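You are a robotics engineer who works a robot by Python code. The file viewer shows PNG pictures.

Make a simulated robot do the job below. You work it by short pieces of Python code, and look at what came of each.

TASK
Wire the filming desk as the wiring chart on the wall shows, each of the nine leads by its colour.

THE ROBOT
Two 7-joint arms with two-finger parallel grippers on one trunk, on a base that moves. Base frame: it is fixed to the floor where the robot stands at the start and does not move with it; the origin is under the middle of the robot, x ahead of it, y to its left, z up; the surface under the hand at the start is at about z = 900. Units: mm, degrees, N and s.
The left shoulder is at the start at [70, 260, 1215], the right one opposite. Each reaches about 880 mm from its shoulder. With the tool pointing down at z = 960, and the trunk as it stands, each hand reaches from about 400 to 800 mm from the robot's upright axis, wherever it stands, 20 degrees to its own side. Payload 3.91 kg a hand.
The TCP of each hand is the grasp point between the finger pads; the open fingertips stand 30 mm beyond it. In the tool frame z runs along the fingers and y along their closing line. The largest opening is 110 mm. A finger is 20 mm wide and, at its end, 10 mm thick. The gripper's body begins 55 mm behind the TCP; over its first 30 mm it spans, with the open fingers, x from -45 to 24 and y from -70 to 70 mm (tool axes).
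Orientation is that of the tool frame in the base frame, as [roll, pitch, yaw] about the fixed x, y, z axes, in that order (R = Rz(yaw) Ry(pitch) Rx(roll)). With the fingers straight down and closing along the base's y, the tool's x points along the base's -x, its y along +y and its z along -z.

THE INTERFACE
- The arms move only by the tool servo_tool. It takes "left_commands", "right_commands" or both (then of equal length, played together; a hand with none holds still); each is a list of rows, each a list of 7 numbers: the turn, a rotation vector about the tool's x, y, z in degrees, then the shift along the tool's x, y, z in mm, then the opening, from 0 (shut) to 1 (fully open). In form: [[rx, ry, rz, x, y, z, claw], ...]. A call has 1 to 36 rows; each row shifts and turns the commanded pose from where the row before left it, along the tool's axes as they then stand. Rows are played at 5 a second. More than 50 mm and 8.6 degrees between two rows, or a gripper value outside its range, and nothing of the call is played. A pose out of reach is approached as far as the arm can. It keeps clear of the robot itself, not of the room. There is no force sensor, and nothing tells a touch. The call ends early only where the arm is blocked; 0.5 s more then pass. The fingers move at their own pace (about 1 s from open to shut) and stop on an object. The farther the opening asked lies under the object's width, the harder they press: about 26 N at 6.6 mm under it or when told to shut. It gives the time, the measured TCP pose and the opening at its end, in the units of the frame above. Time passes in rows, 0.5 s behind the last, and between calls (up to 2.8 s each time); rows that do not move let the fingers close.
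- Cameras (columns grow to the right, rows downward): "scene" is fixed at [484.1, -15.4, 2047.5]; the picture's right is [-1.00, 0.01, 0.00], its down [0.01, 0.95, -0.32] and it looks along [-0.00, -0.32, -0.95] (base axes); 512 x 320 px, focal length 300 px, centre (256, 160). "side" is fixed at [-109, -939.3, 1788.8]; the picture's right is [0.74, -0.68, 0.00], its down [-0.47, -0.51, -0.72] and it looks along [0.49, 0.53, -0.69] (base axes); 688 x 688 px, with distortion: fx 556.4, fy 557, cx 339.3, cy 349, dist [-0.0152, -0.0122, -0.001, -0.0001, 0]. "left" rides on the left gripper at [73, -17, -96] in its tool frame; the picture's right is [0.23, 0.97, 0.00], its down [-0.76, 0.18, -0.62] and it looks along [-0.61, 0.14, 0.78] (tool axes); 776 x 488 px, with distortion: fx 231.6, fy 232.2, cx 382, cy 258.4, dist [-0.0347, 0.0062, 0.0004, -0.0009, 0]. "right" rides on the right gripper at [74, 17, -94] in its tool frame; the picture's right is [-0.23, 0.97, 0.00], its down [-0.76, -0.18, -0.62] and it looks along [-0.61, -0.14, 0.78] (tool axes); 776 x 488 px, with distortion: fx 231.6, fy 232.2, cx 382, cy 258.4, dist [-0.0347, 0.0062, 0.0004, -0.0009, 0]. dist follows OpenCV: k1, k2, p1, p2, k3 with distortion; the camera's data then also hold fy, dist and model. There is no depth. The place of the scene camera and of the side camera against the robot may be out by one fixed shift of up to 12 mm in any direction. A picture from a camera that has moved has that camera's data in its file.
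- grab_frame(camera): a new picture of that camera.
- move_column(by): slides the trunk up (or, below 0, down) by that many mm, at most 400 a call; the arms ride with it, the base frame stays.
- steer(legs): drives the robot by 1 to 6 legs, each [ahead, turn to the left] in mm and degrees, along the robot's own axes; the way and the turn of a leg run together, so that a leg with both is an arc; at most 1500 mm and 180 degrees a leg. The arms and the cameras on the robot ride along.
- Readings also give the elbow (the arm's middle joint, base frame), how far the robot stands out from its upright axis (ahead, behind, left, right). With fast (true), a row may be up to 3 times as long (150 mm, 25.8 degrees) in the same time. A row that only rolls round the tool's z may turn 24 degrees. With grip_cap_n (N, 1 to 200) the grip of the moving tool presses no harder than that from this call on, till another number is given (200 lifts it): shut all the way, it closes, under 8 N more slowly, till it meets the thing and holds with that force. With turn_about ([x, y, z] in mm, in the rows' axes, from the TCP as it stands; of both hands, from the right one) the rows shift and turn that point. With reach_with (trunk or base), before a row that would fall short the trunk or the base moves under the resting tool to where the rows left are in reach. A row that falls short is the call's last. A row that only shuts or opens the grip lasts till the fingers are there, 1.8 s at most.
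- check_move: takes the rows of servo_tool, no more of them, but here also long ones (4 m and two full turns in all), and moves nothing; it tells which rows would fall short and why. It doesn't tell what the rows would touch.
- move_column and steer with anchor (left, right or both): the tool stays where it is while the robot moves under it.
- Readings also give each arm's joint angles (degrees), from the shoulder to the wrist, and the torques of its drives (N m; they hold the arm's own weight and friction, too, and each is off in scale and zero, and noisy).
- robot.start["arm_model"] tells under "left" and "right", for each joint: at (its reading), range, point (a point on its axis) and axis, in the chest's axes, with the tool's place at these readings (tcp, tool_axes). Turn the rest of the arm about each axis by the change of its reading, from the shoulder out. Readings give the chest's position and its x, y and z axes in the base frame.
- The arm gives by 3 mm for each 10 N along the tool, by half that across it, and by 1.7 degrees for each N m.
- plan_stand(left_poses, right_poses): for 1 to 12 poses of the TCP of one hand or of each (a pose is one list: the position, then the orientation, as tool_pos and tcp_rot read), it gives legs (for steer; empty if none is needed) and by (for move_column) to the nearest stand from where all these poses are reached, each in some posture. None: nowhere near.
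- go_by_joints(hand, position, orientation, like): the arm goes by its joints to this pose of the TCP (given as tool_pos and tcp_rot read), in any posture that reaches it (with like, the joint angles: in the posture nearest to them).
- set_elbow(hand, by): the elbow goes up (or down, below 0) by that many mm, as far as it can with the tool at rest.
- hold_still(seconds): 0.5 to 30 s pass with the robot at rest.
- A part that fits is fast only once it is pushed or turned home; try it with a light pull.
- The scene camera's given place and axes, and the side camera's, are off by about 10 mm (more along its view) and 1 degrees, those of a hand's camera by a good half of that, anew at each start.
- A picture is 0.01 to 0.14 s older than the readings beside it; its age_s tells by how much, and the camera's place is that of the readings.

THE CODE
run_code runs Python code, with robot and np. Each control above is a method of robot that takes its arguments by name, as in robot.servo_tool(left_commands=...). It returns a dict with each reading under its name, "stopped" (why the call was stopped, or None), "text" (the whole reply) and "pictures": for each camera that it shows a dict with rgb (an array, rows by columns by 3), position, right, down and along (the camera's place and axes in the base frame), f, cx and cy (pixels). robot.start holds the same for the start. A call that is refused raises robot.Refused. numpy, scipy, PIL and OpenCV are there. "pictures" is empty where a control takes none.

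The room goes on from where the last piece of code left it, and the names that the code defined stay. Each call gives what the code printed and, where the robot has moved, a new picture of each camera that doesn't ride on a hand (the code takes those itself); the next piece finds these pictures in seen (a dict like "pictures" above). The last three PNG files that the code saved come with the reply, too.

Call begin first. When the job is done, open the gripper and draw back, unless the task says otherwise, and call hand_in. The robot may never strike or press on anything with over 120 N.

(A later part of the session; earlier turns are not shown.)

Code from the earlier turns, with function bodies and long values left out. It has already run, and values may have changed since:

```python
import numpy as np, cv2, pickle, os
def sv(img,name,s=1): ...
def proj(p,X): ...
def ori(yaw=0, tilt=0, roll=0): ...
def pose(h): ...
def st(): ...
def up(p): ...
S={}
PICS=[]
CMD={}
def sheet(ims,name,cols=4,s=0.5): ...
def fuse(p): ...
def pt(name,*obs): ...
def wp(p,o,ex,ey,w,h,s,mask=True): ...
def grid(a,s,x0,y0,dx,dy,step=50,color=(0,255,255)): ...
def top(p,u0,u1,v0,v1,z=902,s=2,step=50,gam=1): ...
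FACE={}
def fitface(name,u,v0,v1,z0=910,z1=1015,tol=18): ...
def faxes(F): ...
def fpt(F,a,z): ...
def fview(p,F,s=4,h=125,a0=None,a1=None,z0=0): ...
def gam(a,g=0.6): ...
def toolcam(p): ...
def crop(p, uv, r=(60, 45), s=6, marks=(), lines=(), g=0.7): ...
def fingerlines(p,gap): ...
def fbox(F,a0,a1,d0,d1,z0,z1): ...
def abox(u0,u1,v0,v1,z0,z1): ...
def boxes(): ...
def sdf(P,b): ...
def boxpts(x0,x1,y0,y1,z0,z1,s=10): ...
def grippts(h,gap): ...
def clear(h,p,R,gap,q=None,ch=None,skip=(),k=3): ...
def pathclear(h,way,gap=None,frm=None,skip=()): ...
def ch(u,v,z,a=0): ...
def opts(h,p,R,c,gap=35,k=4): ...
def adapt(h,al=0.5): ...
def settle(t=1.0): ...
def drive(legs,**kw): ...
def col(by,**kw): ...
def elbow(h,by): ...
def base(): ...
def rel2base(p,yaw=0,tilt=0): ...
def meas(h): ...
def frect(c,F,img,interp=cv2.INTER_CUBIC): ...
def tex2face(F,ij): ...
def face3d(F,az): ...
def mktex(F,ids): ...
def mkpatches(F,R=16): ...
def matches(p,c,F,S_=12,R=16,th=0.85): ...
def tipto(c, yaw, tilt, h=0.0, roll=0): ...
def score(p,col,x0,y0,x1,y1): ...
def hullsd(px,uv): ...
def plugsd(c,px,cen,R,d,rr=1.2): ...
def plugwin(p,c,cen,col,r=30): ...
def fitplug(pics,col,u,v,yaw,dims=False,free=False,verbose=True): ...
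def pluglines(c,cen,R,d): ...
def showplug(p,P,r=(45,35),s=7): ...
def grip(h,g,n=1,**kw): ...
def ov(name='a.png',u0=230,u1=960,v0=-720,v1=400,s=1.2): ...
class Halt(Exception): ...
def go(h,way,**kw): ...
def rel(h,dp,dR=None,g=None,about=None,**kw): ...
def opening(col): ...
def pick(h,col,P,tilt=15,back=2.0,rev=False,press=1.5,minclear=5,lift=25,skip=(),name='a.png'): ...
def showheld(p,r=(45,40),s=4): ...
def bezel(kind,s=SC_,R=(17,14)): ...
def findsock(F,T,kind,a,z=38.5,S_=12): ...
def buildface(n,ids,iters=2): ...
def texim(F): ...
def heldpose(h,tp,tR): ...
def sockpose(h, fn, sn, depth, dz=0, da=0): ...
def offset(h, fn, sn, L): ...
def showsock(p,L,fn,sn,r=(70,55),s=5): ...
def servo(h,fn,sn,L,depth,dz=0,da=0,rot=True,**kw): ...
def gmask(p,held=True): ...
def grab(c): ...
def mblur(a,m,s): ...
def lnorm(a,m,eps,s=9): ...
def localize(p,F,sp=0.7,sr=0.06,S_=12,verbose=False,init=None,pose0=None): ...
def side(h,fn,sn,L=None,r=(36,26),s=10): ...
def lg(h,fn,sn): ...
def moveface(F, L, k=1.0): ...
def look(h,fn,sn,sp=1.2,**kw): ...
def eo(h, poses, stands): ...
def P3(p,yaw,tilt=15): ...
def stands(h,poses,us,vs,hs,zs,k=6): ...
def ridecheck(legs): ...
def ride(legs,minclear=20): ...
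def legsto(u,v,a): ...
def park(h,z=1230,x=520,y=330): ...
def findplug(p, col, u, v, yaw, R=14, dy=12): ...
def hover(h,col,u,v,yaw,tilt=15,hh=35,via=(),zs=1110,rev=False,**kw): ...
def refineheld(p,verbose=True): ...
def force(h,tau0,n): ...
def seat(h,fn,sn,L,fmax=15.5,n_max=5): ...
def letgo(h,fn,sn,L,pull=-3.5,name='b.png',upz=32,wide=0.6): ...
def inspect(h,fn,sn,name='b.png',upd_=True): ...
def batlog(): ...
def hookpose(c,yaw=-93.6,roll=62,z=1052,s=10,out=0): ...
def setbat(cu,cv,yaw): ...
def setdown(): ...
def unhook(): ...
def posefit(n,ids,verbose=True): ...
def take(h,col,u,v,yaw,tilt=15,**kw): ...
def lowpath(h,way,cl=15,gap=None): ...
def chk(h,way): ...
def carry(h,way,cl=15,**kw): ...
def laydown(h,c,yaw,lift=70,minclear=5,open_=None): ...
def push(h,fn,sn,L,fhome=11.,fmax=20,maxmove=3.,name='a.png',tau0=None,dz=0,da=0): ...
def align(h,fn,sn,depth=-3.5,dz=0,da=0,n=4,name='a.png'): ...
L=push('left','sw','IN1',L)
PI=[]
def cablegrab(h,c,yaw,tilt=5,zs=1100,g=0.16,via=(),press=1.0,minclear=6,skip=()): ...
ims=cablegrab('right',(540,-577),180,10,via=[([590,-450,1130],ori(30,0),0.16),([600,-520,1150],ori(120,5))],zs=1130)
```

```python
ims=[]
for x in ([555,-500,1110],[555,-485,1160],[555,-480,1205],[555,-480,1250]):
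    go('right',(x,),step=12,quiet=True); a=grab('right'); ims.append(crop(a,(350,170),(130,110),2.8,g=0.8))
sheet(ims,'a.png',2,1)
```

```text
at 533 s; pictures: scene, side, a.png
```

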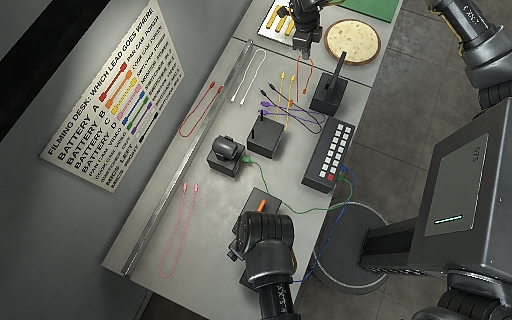

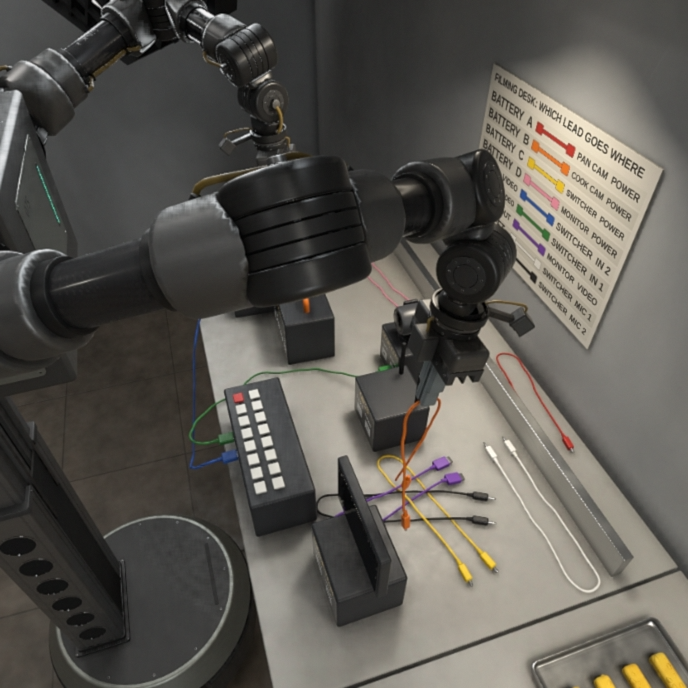

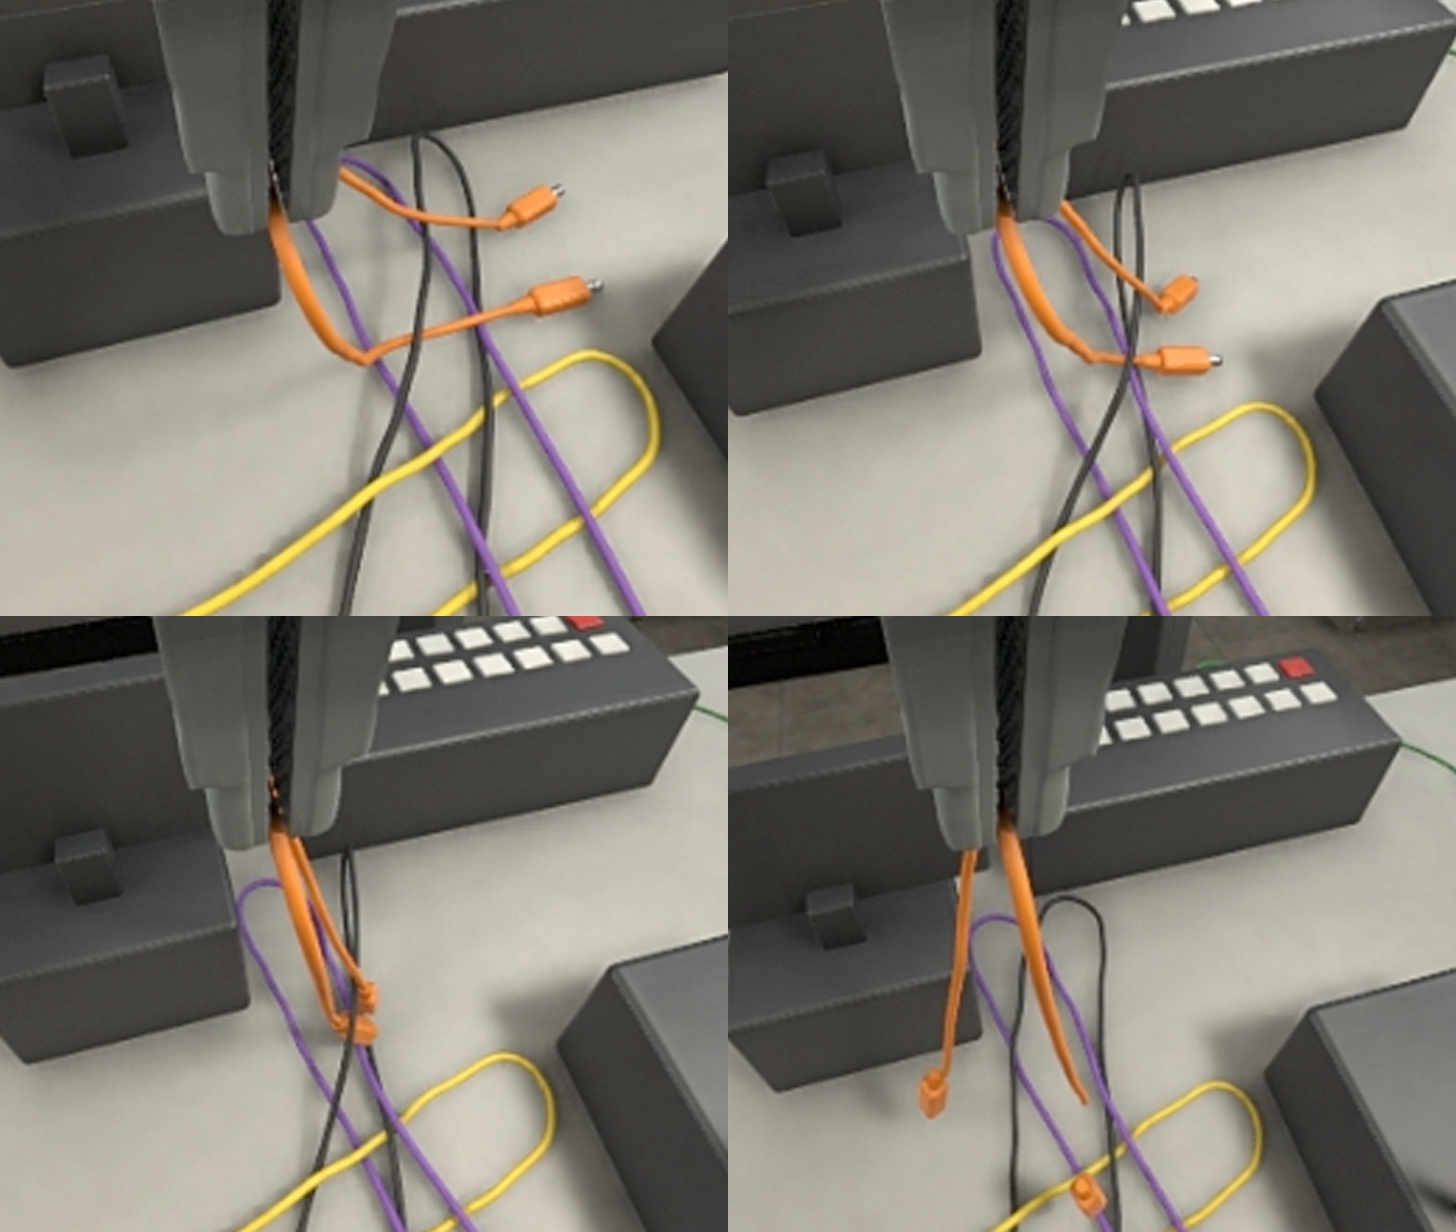

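```python
s0=seen['side']['rgb']; settle(2.0); a=grab('right'); s1=grab('side'); s2=grab('scene')
sheet([cv2.resize(x,(600,720),interpolation=cv2.INTER_CUBIC) for x in (s0[380:560,340:490],s1['rgb'][380:560,340:490])]+[cv2.resize(s2['rgb'][35:125,265:340],(600,720),interpolation=cv2.INTER_CUBIC)],'a.png',3,1)
sv(crop(a,(360,170),(90,100),4,g=0.8),'b.png')
```

```text
at 537 s; pictures: scene, side, a.png, b.png
```

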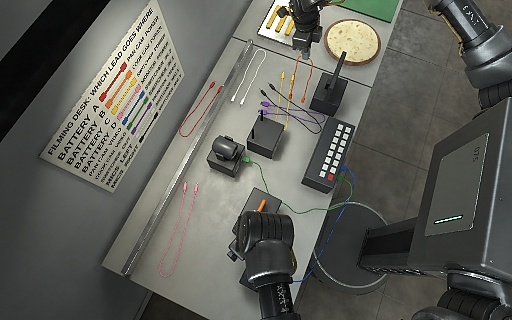

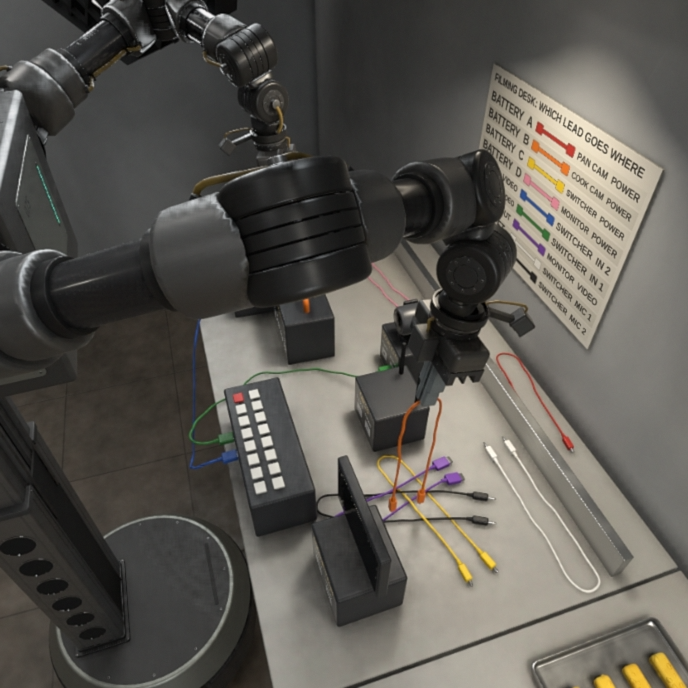

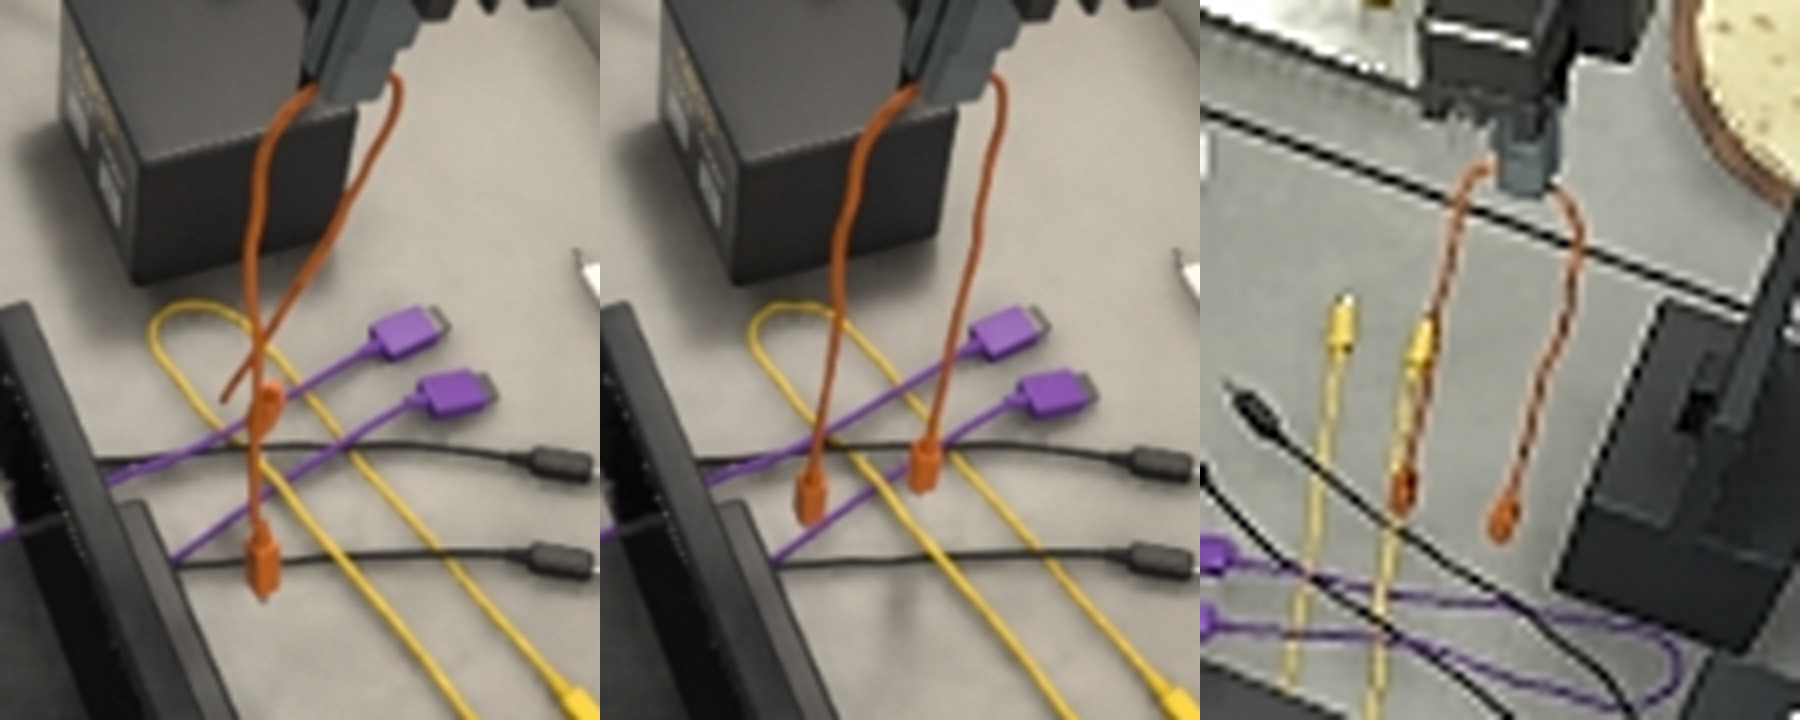

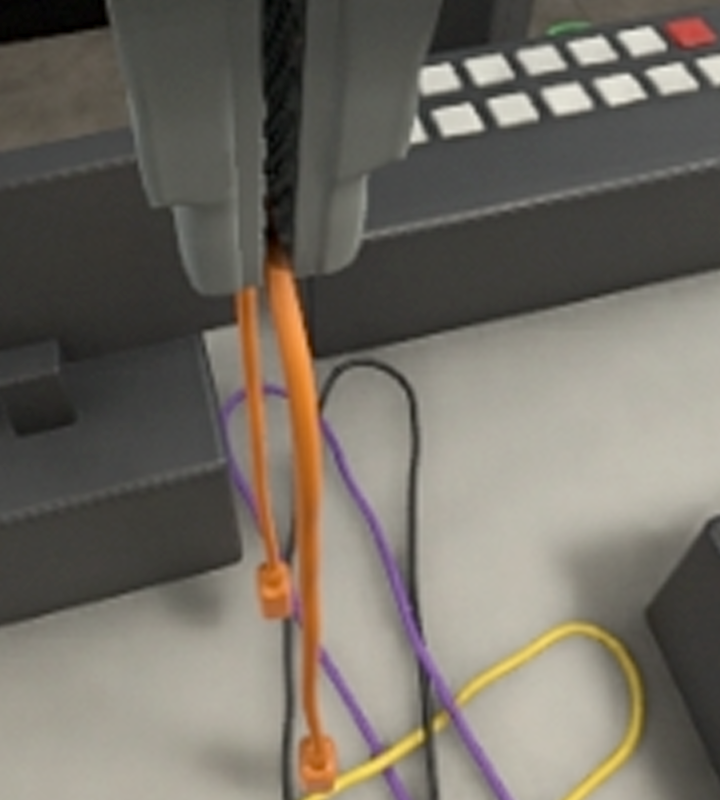

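```python
ps=[P3([650,40,1210],180,5),P3([650,180,1060],180,0),P3([655,320,935],180,0)]
stands('right',ps,[50,100,140],[-150,-100,-50],[35,45,55,65],[1426,1376],8)
```

```text
(140, -50, 45, 1376) [17. 22. 20.] [ 128   44 -124  126  -67   22   32]
(140, -100, 55, 1426) [15. 22. 23.] [ 121   53 -124  128  -69   13   37]
(140, -50, 45, 1426) [18. 22. 15.] [  74   -8 -128   29  -56   21    4]
(100, -50, 45, 1376) [15. 21. 16.] [ 127   45 -126  118  -69   23   23]
(140, -100, 55, 1376) [13. 21. 22.] [ 130   52 -125  128  -71   21   37]
(100, -100, 55, 1376) [11. 20. 21.] [ 130   54 -128  120  -73   22   27]
(140, -150, 65, 1426) [11. 21. 25.] [ 124   62 -126  129  -73   13   39]
(100, -50, 55, 1426) [10. 21. 25.] [ 126   63 -128  127  -74   14   26]
at 537 s; pictures: none, as the robot has not moved
```

```python
import os
import inspect as _I
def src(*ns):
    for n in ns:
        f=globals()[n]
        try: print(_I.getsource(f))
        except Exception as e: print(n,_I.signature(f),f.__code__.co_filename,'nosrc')
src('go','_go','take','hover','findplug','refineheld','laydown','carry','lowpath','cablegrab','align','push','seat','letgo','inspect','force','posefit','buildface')
```

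```text
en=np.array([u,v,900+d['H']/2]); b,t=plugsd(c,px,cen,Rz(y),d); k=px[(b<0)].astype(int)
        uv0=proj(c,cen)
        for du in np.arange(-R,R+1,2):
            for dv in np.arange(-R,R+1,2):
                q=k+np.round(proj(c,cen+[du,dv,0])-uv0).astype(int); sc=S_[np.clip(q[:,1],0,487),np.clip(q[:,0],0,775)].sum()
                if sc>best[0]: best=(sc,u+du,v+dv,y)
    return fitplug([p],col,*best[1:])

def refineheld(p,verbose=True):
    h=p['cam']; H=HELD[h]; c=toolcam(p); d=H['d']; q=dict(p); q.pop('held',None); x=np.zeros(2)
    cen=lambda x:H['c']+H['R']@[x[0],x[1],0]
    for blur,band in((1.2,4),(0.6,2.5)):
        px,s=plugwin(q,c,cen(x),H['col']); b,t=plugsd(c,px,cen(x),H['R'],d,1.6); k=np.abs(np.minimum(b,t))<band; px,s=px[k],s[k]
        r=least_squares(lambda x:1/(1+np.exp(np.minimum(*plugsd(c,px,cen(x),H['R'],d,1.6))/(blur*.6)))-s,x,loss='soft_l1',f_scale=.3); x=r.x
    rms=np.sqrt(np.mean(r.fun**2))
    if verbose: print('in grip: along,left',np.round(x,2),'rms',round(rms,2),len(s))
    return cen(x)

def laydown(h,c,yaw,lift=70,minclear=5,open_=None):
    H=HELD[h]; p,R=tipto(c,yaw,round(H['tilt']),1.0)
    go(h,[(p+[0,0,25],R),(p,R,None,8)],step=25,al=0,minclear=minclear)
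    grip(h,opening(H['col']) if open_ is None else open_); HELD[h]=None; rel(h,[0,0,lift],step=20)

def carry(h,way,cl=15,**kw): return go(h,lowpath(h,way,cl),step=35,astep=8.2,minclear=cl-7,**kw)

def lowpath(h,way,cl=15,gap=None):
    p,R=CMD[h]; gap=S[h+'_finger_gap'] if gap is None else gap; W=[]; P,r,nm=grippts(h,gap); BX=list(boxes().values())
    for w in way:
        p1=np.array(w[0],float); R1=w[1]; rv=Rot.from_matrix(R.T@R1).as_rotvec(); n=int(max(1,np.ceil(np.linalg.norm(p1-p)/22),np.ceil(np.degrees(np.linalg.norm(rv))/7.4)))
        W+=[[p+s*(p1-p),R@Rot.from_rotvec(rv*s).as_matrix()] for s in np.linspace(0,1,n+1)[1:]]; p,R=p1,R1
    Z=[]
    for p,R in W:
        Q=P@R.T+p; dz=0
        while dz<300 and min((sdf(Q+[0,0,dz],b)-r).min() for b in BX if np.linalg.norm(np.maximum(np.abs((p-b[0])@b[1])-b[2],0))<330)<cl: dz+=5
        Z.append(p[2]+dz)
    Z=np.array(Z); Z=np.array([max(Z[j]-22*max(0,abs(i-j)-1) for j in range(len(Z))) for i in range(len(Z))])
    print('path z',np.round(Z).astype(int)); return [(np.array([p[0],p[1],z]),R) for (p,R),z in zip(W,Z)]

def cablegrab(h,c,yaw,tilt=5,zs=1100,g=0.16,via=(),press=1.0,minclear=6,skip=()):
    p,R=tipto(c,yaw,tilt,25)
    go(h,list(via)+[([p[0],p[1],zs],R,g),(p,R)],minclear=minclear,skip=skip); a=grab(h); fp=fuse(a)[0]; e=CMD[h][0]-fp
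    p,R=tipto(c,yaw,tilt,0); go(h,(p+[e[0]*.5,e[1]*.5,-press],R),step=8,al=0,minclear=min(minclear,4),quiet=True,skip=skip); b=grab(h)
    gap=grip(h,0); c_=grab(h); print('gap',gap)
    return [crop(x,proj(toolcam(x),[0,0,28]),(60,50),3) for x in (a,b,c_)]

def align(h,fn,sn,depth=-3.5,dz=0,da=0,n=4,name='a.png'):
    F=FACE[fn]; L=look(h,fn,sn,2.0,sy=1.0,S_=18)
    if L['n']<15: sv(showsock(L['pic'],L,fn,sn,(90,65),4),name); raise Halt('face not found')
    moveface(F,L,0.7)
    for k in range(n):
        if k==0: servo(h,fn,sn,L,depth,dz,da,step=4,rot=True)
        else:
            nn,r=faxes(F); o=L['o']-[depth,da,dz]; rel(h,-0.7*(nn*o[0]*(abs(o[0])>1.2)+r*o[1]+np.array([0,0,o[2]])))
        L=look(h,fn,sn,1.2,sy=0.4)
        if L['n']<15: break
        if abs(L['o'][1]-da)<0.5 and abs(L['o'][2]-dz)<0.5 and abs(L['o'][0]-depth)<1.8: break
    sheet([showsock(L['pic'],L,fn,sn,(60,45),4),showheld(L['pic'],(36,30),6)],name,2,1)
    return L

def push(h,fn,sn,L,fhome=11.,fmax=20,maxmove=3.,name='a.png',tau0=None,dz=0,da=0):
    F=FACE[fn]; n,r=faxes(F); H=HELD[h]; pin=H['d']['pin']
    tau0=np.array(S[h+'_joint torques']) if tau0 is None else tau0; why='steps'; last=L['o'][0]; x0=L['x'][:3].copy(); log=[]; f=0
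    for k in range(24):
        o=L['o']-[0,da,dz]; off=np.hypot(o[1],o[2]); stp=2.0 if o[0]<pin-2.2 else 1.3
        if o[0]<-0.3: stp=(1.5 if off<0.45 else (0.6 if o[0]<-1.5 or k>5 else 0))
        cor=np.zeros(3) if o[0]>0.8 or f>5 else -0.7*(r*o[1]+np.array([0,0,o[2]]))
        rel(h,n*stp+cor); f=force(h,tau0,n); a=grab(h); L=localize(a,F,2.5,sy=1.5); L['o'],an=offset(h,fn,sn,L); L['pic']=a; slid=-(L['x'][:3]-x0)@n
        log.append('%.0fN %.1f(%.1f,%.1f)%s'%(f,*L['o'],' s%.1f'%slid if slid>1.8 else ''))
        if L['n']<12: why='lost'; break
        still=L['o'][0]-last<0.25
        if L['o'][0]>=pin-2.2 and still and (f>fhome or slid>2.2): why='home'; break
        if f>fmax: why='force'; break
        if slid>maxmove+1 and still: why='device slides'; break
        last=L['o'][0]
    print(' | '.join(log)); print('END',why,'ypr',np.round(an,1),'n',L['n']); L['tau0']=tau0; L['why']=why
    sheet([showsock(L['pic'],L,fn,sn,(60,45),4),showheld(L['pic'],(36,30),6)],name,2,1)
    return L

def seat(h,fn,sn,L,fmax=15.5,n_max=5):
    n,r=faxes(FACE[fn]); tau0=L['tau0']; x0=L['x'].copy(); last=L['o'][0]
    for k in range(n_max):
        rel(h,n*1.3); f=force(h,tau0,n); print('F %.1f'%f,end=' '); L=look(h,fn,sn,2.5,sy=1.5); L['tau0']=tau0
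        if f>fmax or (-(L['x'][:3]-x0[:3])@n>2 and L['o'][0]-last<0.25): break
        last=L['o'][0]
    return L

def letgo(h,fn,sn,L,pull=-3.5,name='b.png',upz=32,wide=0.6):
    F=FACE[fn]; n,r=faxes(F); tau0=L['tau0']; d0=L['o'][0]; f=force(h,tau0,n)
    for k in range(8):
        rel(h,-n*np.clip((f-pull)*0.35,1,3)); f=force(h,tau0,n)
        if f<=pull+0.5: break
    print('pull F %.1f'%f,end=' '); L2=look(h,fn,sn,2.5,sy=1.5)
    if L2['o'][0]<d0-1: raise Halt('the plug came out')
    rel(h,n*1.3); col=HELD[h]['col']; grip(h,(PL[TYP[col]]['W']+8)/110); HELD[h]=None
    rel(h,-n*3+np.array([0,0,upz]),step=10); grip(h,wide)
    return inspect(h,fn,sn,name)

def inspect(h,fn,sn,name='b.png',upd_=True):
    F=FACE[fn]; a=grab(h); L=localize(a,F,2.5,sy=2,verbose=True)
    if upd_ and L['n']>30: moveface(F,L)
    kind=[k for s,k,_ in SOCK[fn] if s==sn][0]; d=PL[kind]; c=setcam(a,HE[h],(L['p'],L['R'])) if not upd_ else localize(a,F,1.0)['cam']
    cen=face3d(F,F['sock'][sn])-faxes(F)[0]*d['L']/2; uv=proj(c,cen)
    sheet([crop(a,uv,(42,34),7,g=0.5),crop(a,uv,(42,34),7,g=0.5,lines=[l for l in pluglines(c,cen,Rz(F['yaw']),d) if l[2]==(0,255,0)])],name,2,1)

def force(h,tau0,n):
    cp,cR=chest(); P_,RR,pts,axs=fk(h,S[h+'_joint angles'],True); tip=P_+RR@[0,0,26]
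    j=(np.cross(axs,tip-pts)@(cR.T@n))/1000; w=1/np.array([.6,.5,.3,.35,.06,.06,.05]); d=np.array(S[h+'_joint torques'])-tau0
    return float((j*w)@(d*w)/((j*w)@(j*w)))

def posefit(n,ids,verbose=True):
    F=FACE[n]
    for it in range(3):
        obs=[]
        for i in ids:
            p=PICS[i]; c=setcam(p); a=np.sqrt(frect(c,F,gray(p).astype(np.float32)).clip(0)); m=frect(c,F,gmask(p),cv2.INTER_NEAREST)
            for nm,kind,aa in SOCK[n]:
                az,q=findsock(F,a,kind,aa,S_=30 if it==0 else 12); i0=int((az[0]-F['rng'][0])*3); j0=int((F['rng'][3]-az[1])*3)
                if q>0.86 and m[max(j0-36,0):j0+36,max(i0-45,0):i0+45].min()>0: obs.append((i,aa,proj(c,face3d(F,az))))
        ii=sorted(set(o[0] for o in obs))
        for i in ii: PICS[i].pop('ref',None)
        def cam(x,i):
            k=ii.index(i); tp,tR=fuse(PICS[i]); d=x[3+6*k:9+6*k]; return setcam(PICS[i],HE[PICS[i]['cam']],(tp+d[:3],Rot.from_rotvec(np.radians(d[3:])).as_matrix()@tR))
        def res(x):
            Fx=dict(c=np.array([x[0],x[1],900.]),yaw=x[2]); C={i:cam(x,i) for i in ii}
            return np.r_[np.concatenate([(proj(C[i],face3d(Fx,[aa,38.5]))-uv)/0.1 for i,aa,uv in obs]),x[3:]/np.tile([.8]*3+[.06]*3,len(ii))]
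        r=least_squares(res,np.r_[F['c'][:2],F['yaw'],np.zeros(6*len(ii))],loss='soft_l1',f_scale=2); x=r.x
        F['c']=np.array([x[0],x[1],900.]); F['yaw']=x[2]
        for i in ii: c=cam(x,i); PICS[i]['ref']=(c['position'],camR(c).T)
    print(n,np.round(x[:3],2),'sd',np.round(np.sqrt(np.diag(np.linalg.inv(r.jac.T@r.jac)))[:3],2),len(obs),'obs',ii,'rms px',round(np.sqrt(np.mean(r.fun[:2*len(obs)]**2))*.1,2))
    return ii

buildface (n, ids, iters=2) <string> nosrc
at 537 s; pictures: none, as the robot has not moved
```

```python
st()
a=grab('scene'); b=grab('side'); c=grab('left'); d=grab('right')
sv(top(a,250,980,-740,440,s=1.0),'a.png'); sv(b['rgb'],'b.png',1.5); sheet([up(c),up(d)],'c.png',1,1.3)
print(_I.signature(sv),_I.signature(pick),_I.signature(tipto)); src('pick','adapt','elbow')
```

```text
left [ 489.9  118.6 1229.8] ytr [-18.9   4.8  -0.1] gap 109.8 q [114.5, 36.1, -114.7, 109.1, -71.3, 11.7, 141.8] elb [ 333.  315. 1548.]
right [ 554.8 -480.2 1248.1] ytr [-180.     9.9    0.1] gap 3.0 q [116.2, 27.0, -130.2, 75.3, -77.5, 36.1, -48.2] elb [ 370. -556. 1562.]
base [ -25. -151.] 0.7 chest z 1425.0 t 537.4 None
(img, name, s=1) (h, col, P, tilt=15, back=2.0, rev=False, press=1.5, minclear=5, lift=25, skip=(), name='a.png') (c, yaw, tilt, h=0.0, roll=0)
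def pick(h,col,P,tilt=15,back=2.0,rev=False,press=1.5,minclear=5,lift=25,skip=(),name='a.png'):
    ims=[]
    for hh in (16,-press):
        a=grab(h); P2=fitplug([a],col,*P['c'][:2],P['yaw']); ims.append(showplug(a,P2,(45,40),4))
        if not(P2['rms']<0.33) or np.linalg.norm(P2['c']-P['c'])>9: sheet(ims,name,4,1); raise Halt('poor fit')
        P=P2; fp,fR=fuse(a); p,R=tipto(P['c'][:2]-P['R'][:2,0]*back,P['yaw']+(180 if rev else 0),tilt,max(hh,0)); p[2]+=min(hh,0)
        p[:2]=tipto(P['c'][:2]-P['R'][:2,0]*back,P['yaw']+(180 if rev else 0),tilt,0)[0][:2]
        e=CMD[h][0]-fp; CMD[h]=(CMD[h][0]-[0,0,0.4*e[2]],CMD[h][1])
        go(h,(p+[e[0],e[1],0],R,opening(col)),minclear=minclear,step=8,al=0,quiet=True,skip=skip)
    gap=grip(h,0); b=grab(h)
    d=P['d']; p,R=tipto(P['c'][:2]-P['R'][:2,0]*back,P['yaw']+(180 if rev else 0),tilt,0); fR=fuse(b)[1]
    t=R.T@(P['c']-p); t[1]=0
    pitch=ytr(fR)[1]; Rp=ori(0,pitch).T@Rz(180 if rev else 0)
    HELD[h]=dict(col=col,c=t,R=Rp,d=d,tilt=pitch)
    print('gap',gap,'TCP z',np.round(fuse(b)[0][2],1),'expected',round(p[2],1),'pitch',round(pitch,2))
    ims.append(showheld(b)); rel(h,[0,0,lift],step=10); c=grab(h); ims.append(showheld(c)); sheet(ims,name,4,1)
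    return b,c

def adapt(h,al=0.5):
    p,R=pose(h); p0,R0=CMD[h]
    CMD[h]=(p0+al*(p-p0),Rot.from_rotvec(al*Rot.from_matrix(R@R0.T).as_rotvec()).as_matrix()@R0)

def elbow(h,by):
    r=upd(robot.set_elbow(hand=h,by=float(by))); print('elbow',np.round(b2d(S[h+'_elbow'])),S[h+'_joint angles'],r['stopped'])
at 537 s; pictures: a.png, b.png, c.png
```

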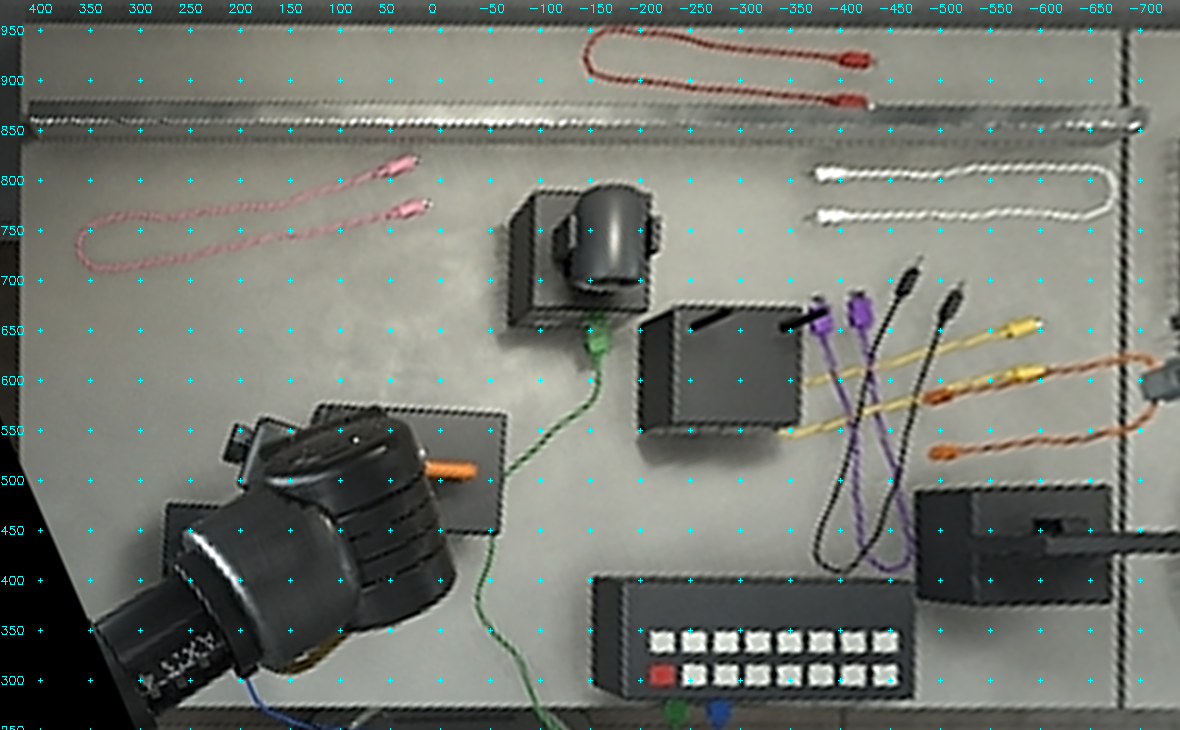

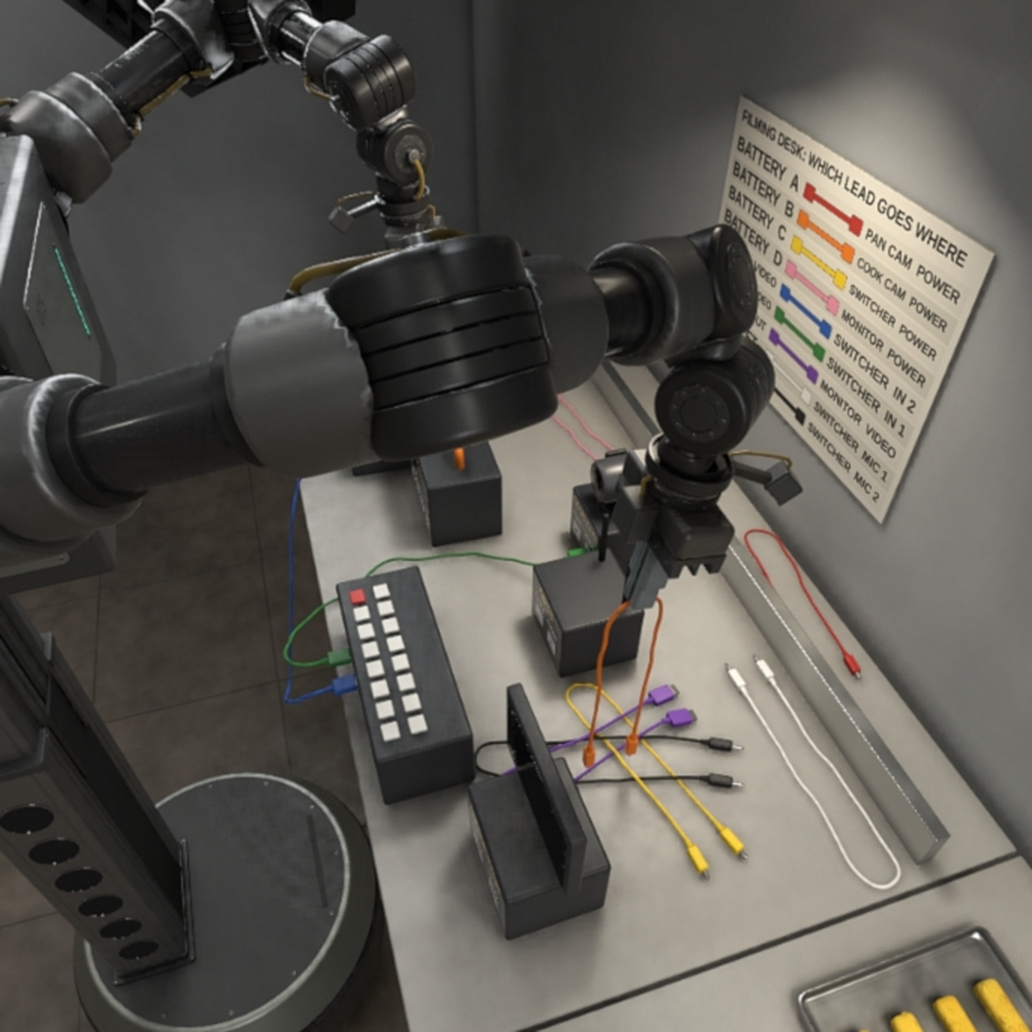

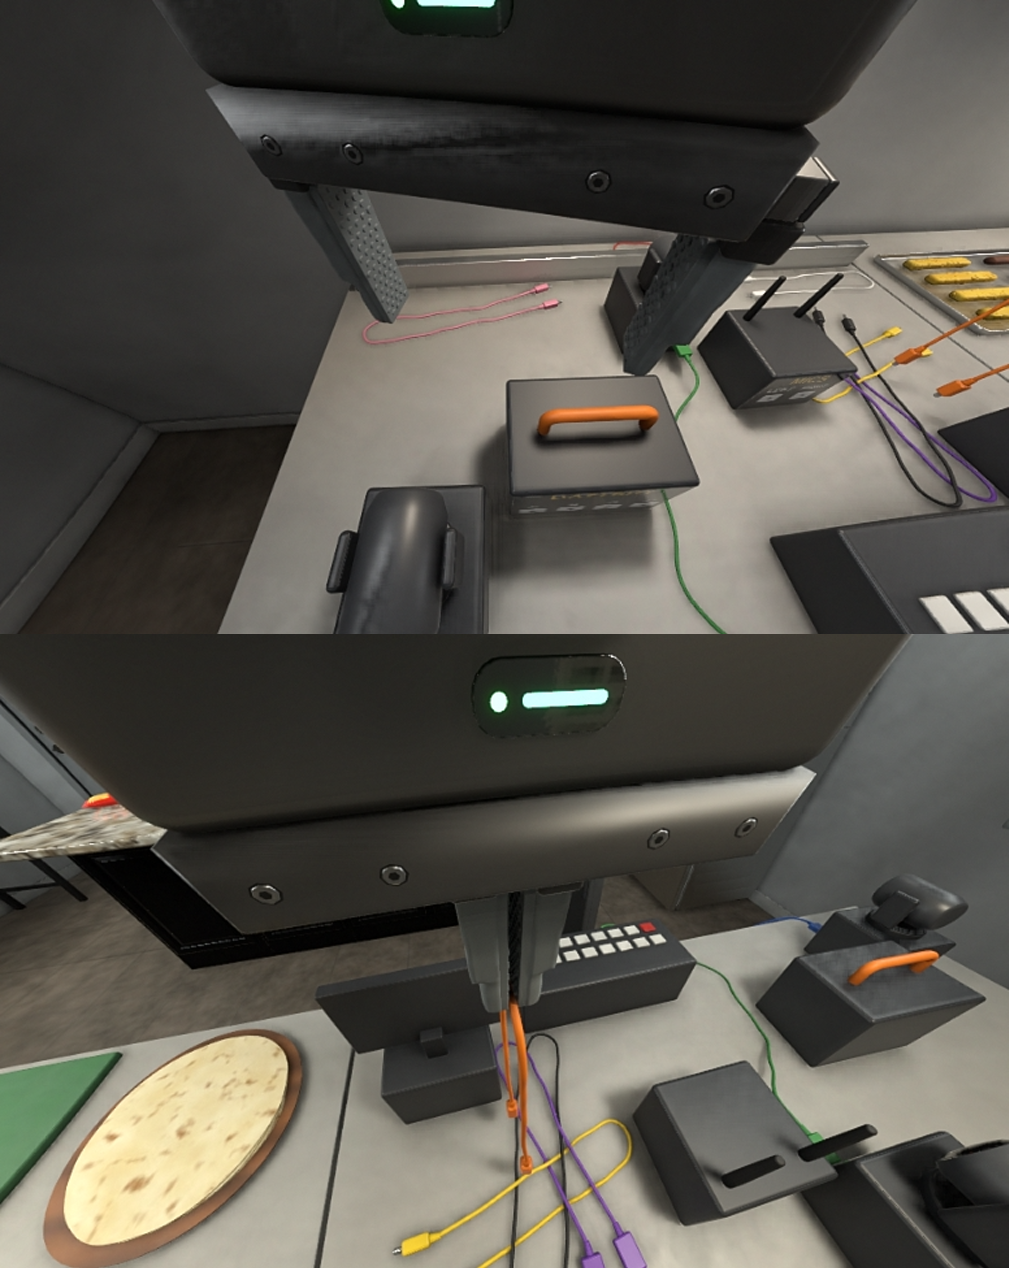

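```python
R=ori(180,10)
go('right',[([540,-455,1320],R),([520,-445,1400],R)],step=12)
st()
print(ridecheck([[0,38]]))
print(ridecheck([[0,38],[160,6]]))
print(clear('left',*pose('left'),110,S['left_joint angles']))
```

```text
right at [ 520.1 -443.8 1399.3] err [ 0.1  1.2 -0.7] [-0.1 -0.1  0.1] gap 3.0
left [ 489.9  118.5 1229.8] ytr [-18.9   4.8  -0.1] gap 109.8 q [114.5, 36.1, -114.7, 109.1, -71.3, 11.7, 141.8] elb [ 333.  315. 1548.]
right [ 520.1 -443.8 1399.3] ytr [-179.9    9.9    0.1] gap 3.0 q [137.1, 18.3, -142.6, 79.8, -76.6, 56.3, -46.7] elb [ 312. -508. 1674.]
base [ -25. -151.] 0.7 chest z 1424.7 t 540.8 None
((108, 'panhead', 'finger', 'left'), array([ -25., -151.,   39.]))
((-34, 'lamp', 'camera', 'right'), array([ 94., -45.,  45.]))
[(114, 'panhead', 'finger'), (122, 'lamp', 'elbow'), (145, 'bathandle', 'finger')]
at 541 s; pictures: scene, side
```

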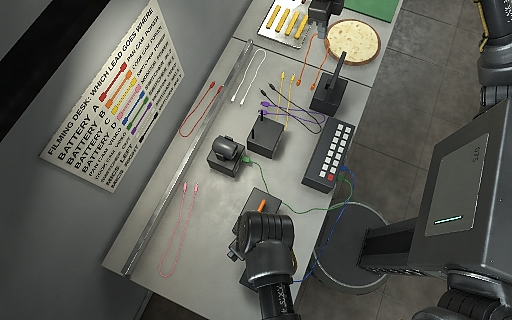

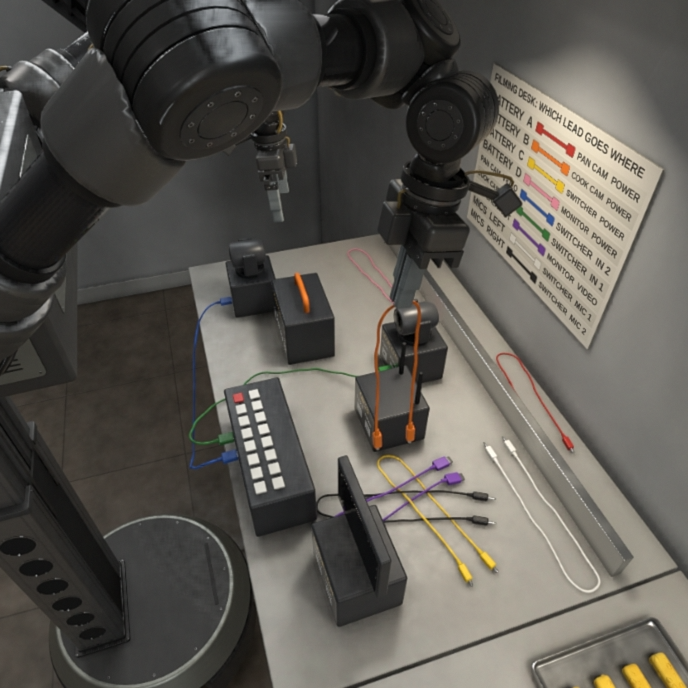

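```python
ride([[0,19]]); ride([[0,19]])
st()
p,R=CMD['right']
go('right',[([575,-60,1385],ori(200,10))],step=12)
drive([[155,7]],anchor='right'); st()
print(clear('left',*pose('left'),110,S['left_joint angles']),clear('right',*pose('right'),3,S['right_joint angles']))
```

```text
base [ -31. -148.] 4.1 stopped in leg 1: the robot was blocked (the scanner: something stands in an arm's way); the commanded pose is now the measured one
base [ -31. -148.] 4.2 stopped in leg 1: the robot was blocked (the scanner: something stands in an arm's way); the commanded pose is now the measured one
left [ 473.8  147.5 1231.2] ytr [-15.7   4.8  -0.1] gap 109.8 q [114.5, 36.1, -114.7, 109.1, -71.3, 11.7, 141.8] elb [ 307.  334. 1548.]
right [ 536.2 -412.8 1398.8] ytr [-176.7    9.9    0.1] gap 3.0 q [137.2, 18.3, -142.6, 79.8, -76.6, 56.3, -46.8] elb [ 336. -489. 1675.]
base [ -31. -148.] 4.2 chest z 1424.7 t 549.8 None
NOT MOVED right hand would fall short: row 1 (row 1: joint 3 at its end (1 is at the shoulder); short by 115.0 mm and 5.0 degrees; no clear posture reaches the last pose from here; it does with the base 100.0 mm ahead and 0.0 to the left and the trunk moved by -150.0; it does with the tool turned by [10.0, -11.0, -2.0] degrees about the base axes; with reach_with the robot looks for a place from which the rows are in reach)
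Traceback (most recent call last):
  File "code111", line 4, in <module>
    go('right',[([575,-60,1385],ori(200,10))],step=12)
    ~~^^^^^^^^^^^^^^^^^^^^^^^^^^^^^^^^^^^^^^^^^^^^^^^^
  File "code49", line 5, in go
    if not _go(h,way,**kw): raise Halt('move not made or stopped')
                            ^^^^^^^^^^^^^^^^^^^^^^^^^^^^^^^^^^^^^^
Halt: move not made or stopped
at 550 s; pictures: scene, side
```

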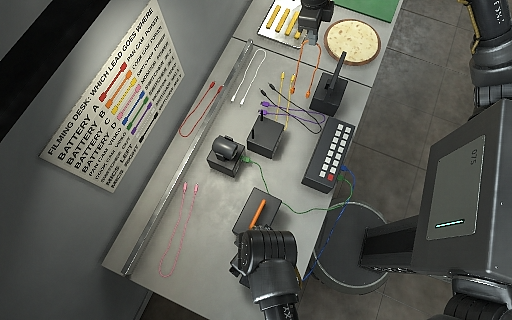

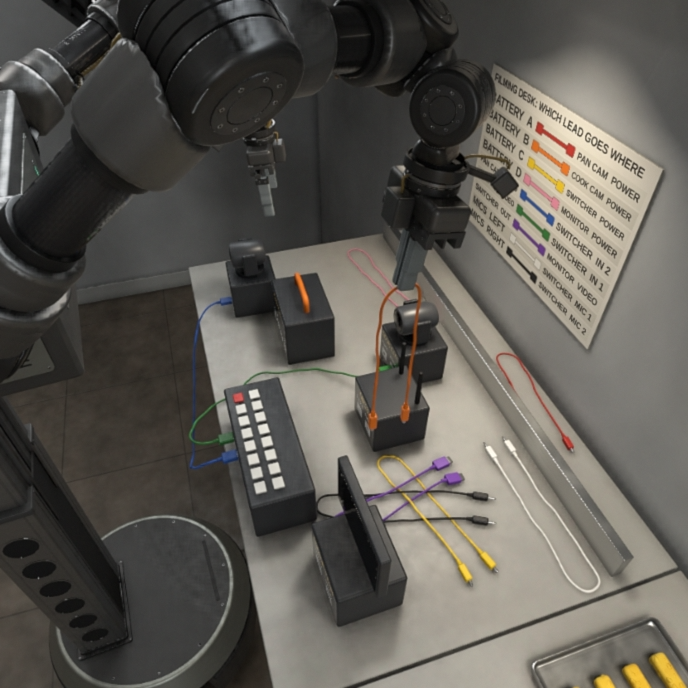

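```python
X=np.array([300,500,1600.]); L=[]
for p in PICS:
    if p['cam'] in('left','right'):
        uv=proj(p,X)
        if np.isfinite(uv).all() and 20<uv[0]<756 and 20<uv[1]<468 and (X-p['position'])@p['along']>0: L.append((p['id'],p['cam'],np.round(p['position']).tolist(),np.round(uv).tolist(),int(gmask(p)[int(uv[1]),int(uv[0])])))
print(L)
b=grab('side'); a=grab('scene')
sv(gam(b['rgb'][:250,:400],0.6),'a.png',3); sv(gam(a['rgb'],0.6),'b.png',2.2)
print(S.get('text','')[:1500])
```

```text
[(3, 'right', [340.0, -314.0, 1362.0], [598.0, 228.0], 255), (4, 'right', [250.0, -383.0, 1262.0], [559.0, 252.0], 0), (25, 'right', [485.0, -340.0, 1383.0], [509.0, 224.0], 0), (26, 'right', [357.0, -341.0, 1385.0], [470.0, 230.0], 255)]
time: 549.8
left_tool_pos: [492.5, -60.5, 1231.2]
left_tcp_rot: [-179.9, 4.8, 140.0]
left_finger_gap: 109.8
left_joint angles: [114.5, 36.1, -114.7, 109.1, -71.3, 11.7, 141.8]
left_joint torques: [21.38, -2.26, 6.33, -1.12, 0.13, -0.15, 0.06]
left_elbow: [417.1, 178.5, 1547.5]
right_tool_pos: [318.8, -596.9, 1398.8]
right_tcp_rot: [179.9, 9.9, -21.0]
right_finger_gap: 3.0
right_joint angles: [137.2, 18.3, -142.6, 79.8, -76.6, 56.3, -46.8]
right_joint torques: [20.34, -3.06, 4.04, -5.32, -0.19, 0.07, -0.08]
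right_elbow: [105.1, -584.4, 1674.9]
trunk travel left (down, up): [-935.0, 5.0]
robot x, y, heading: [-89.3, -122.5, -20.1]
stands out: [663.0, 284.0, 536.0, 442.0]
chest position: [-87.6, -125.4, 1424.7]
chest axes: [[0.9385, -0.3452, -0.0002], [0.3452, 0.9385, 0.0], [0.0002, -0.0001, 1.0]]
at 550 s; pictures: a.png, b.png
```

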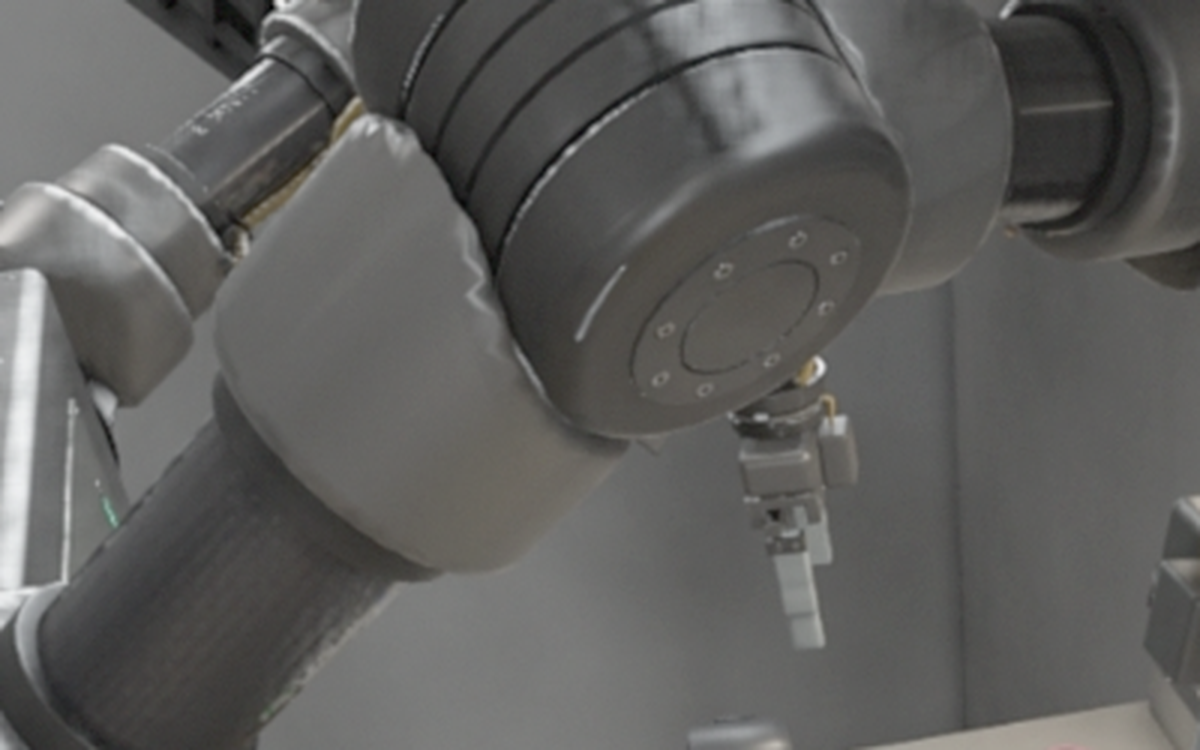

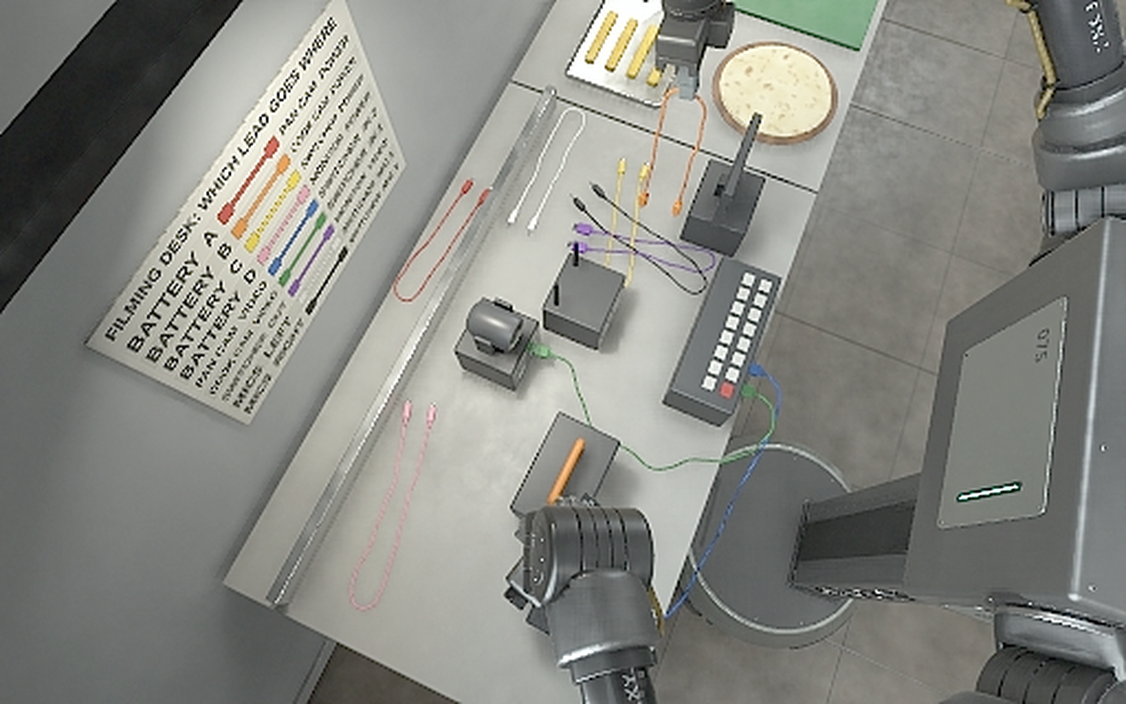

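```python
sheet([gam(up(PICS[i]),0.5) for i in (3,4,25,26)],'a.png',2,1.3)
sv(gam(robot.start['pictures']['side']['rgb'],0.5),'b.png',1.5)
```

```text
at 550 s; pictures: b.png
```

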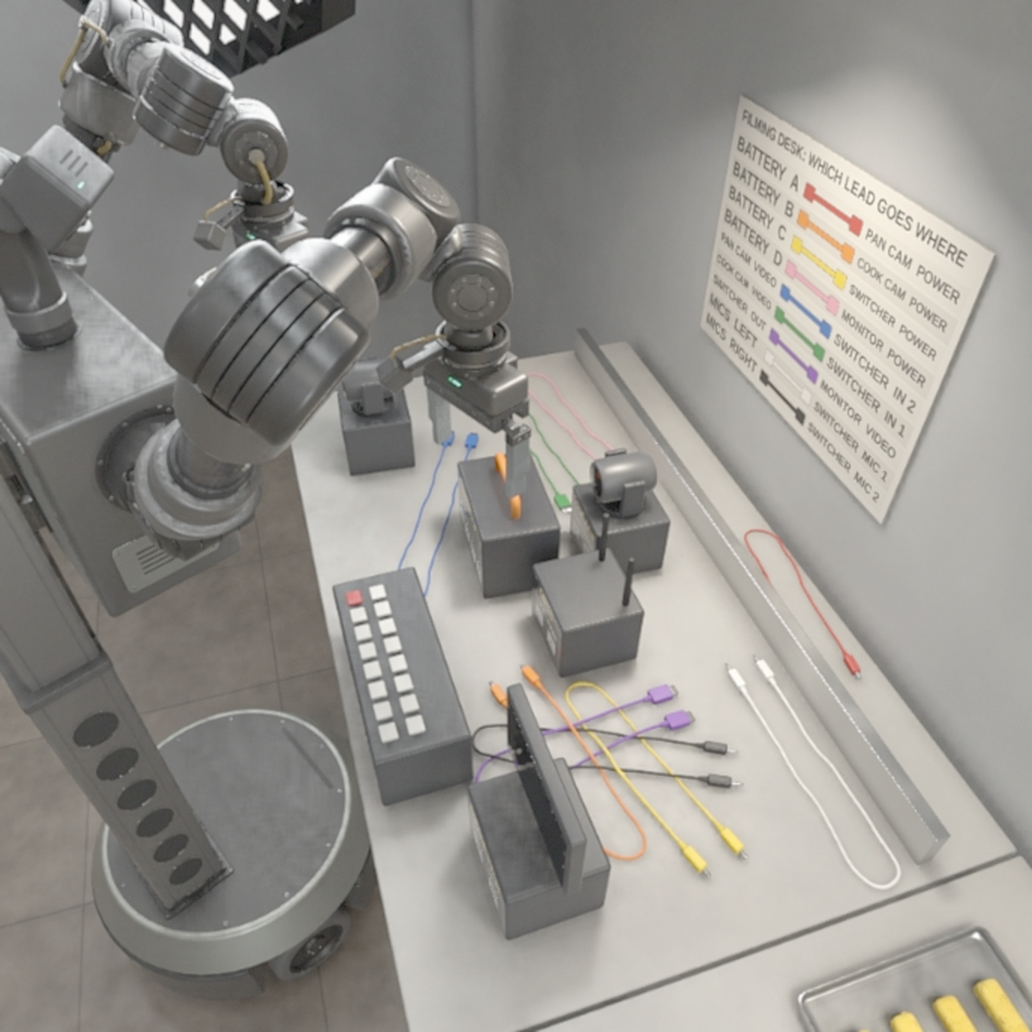

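View /tmp/a.png

```text
The path /tmp/a.png does not exist. Please provide a valid path.
```

```python
sheet([gam(up(PICS[i]),0.5) for i in (3,26)],'a.png',1,1.4)
print(os.getcwd())
```

```text
/workdir/runs/start0
at 550 s; pictures: a.png
```

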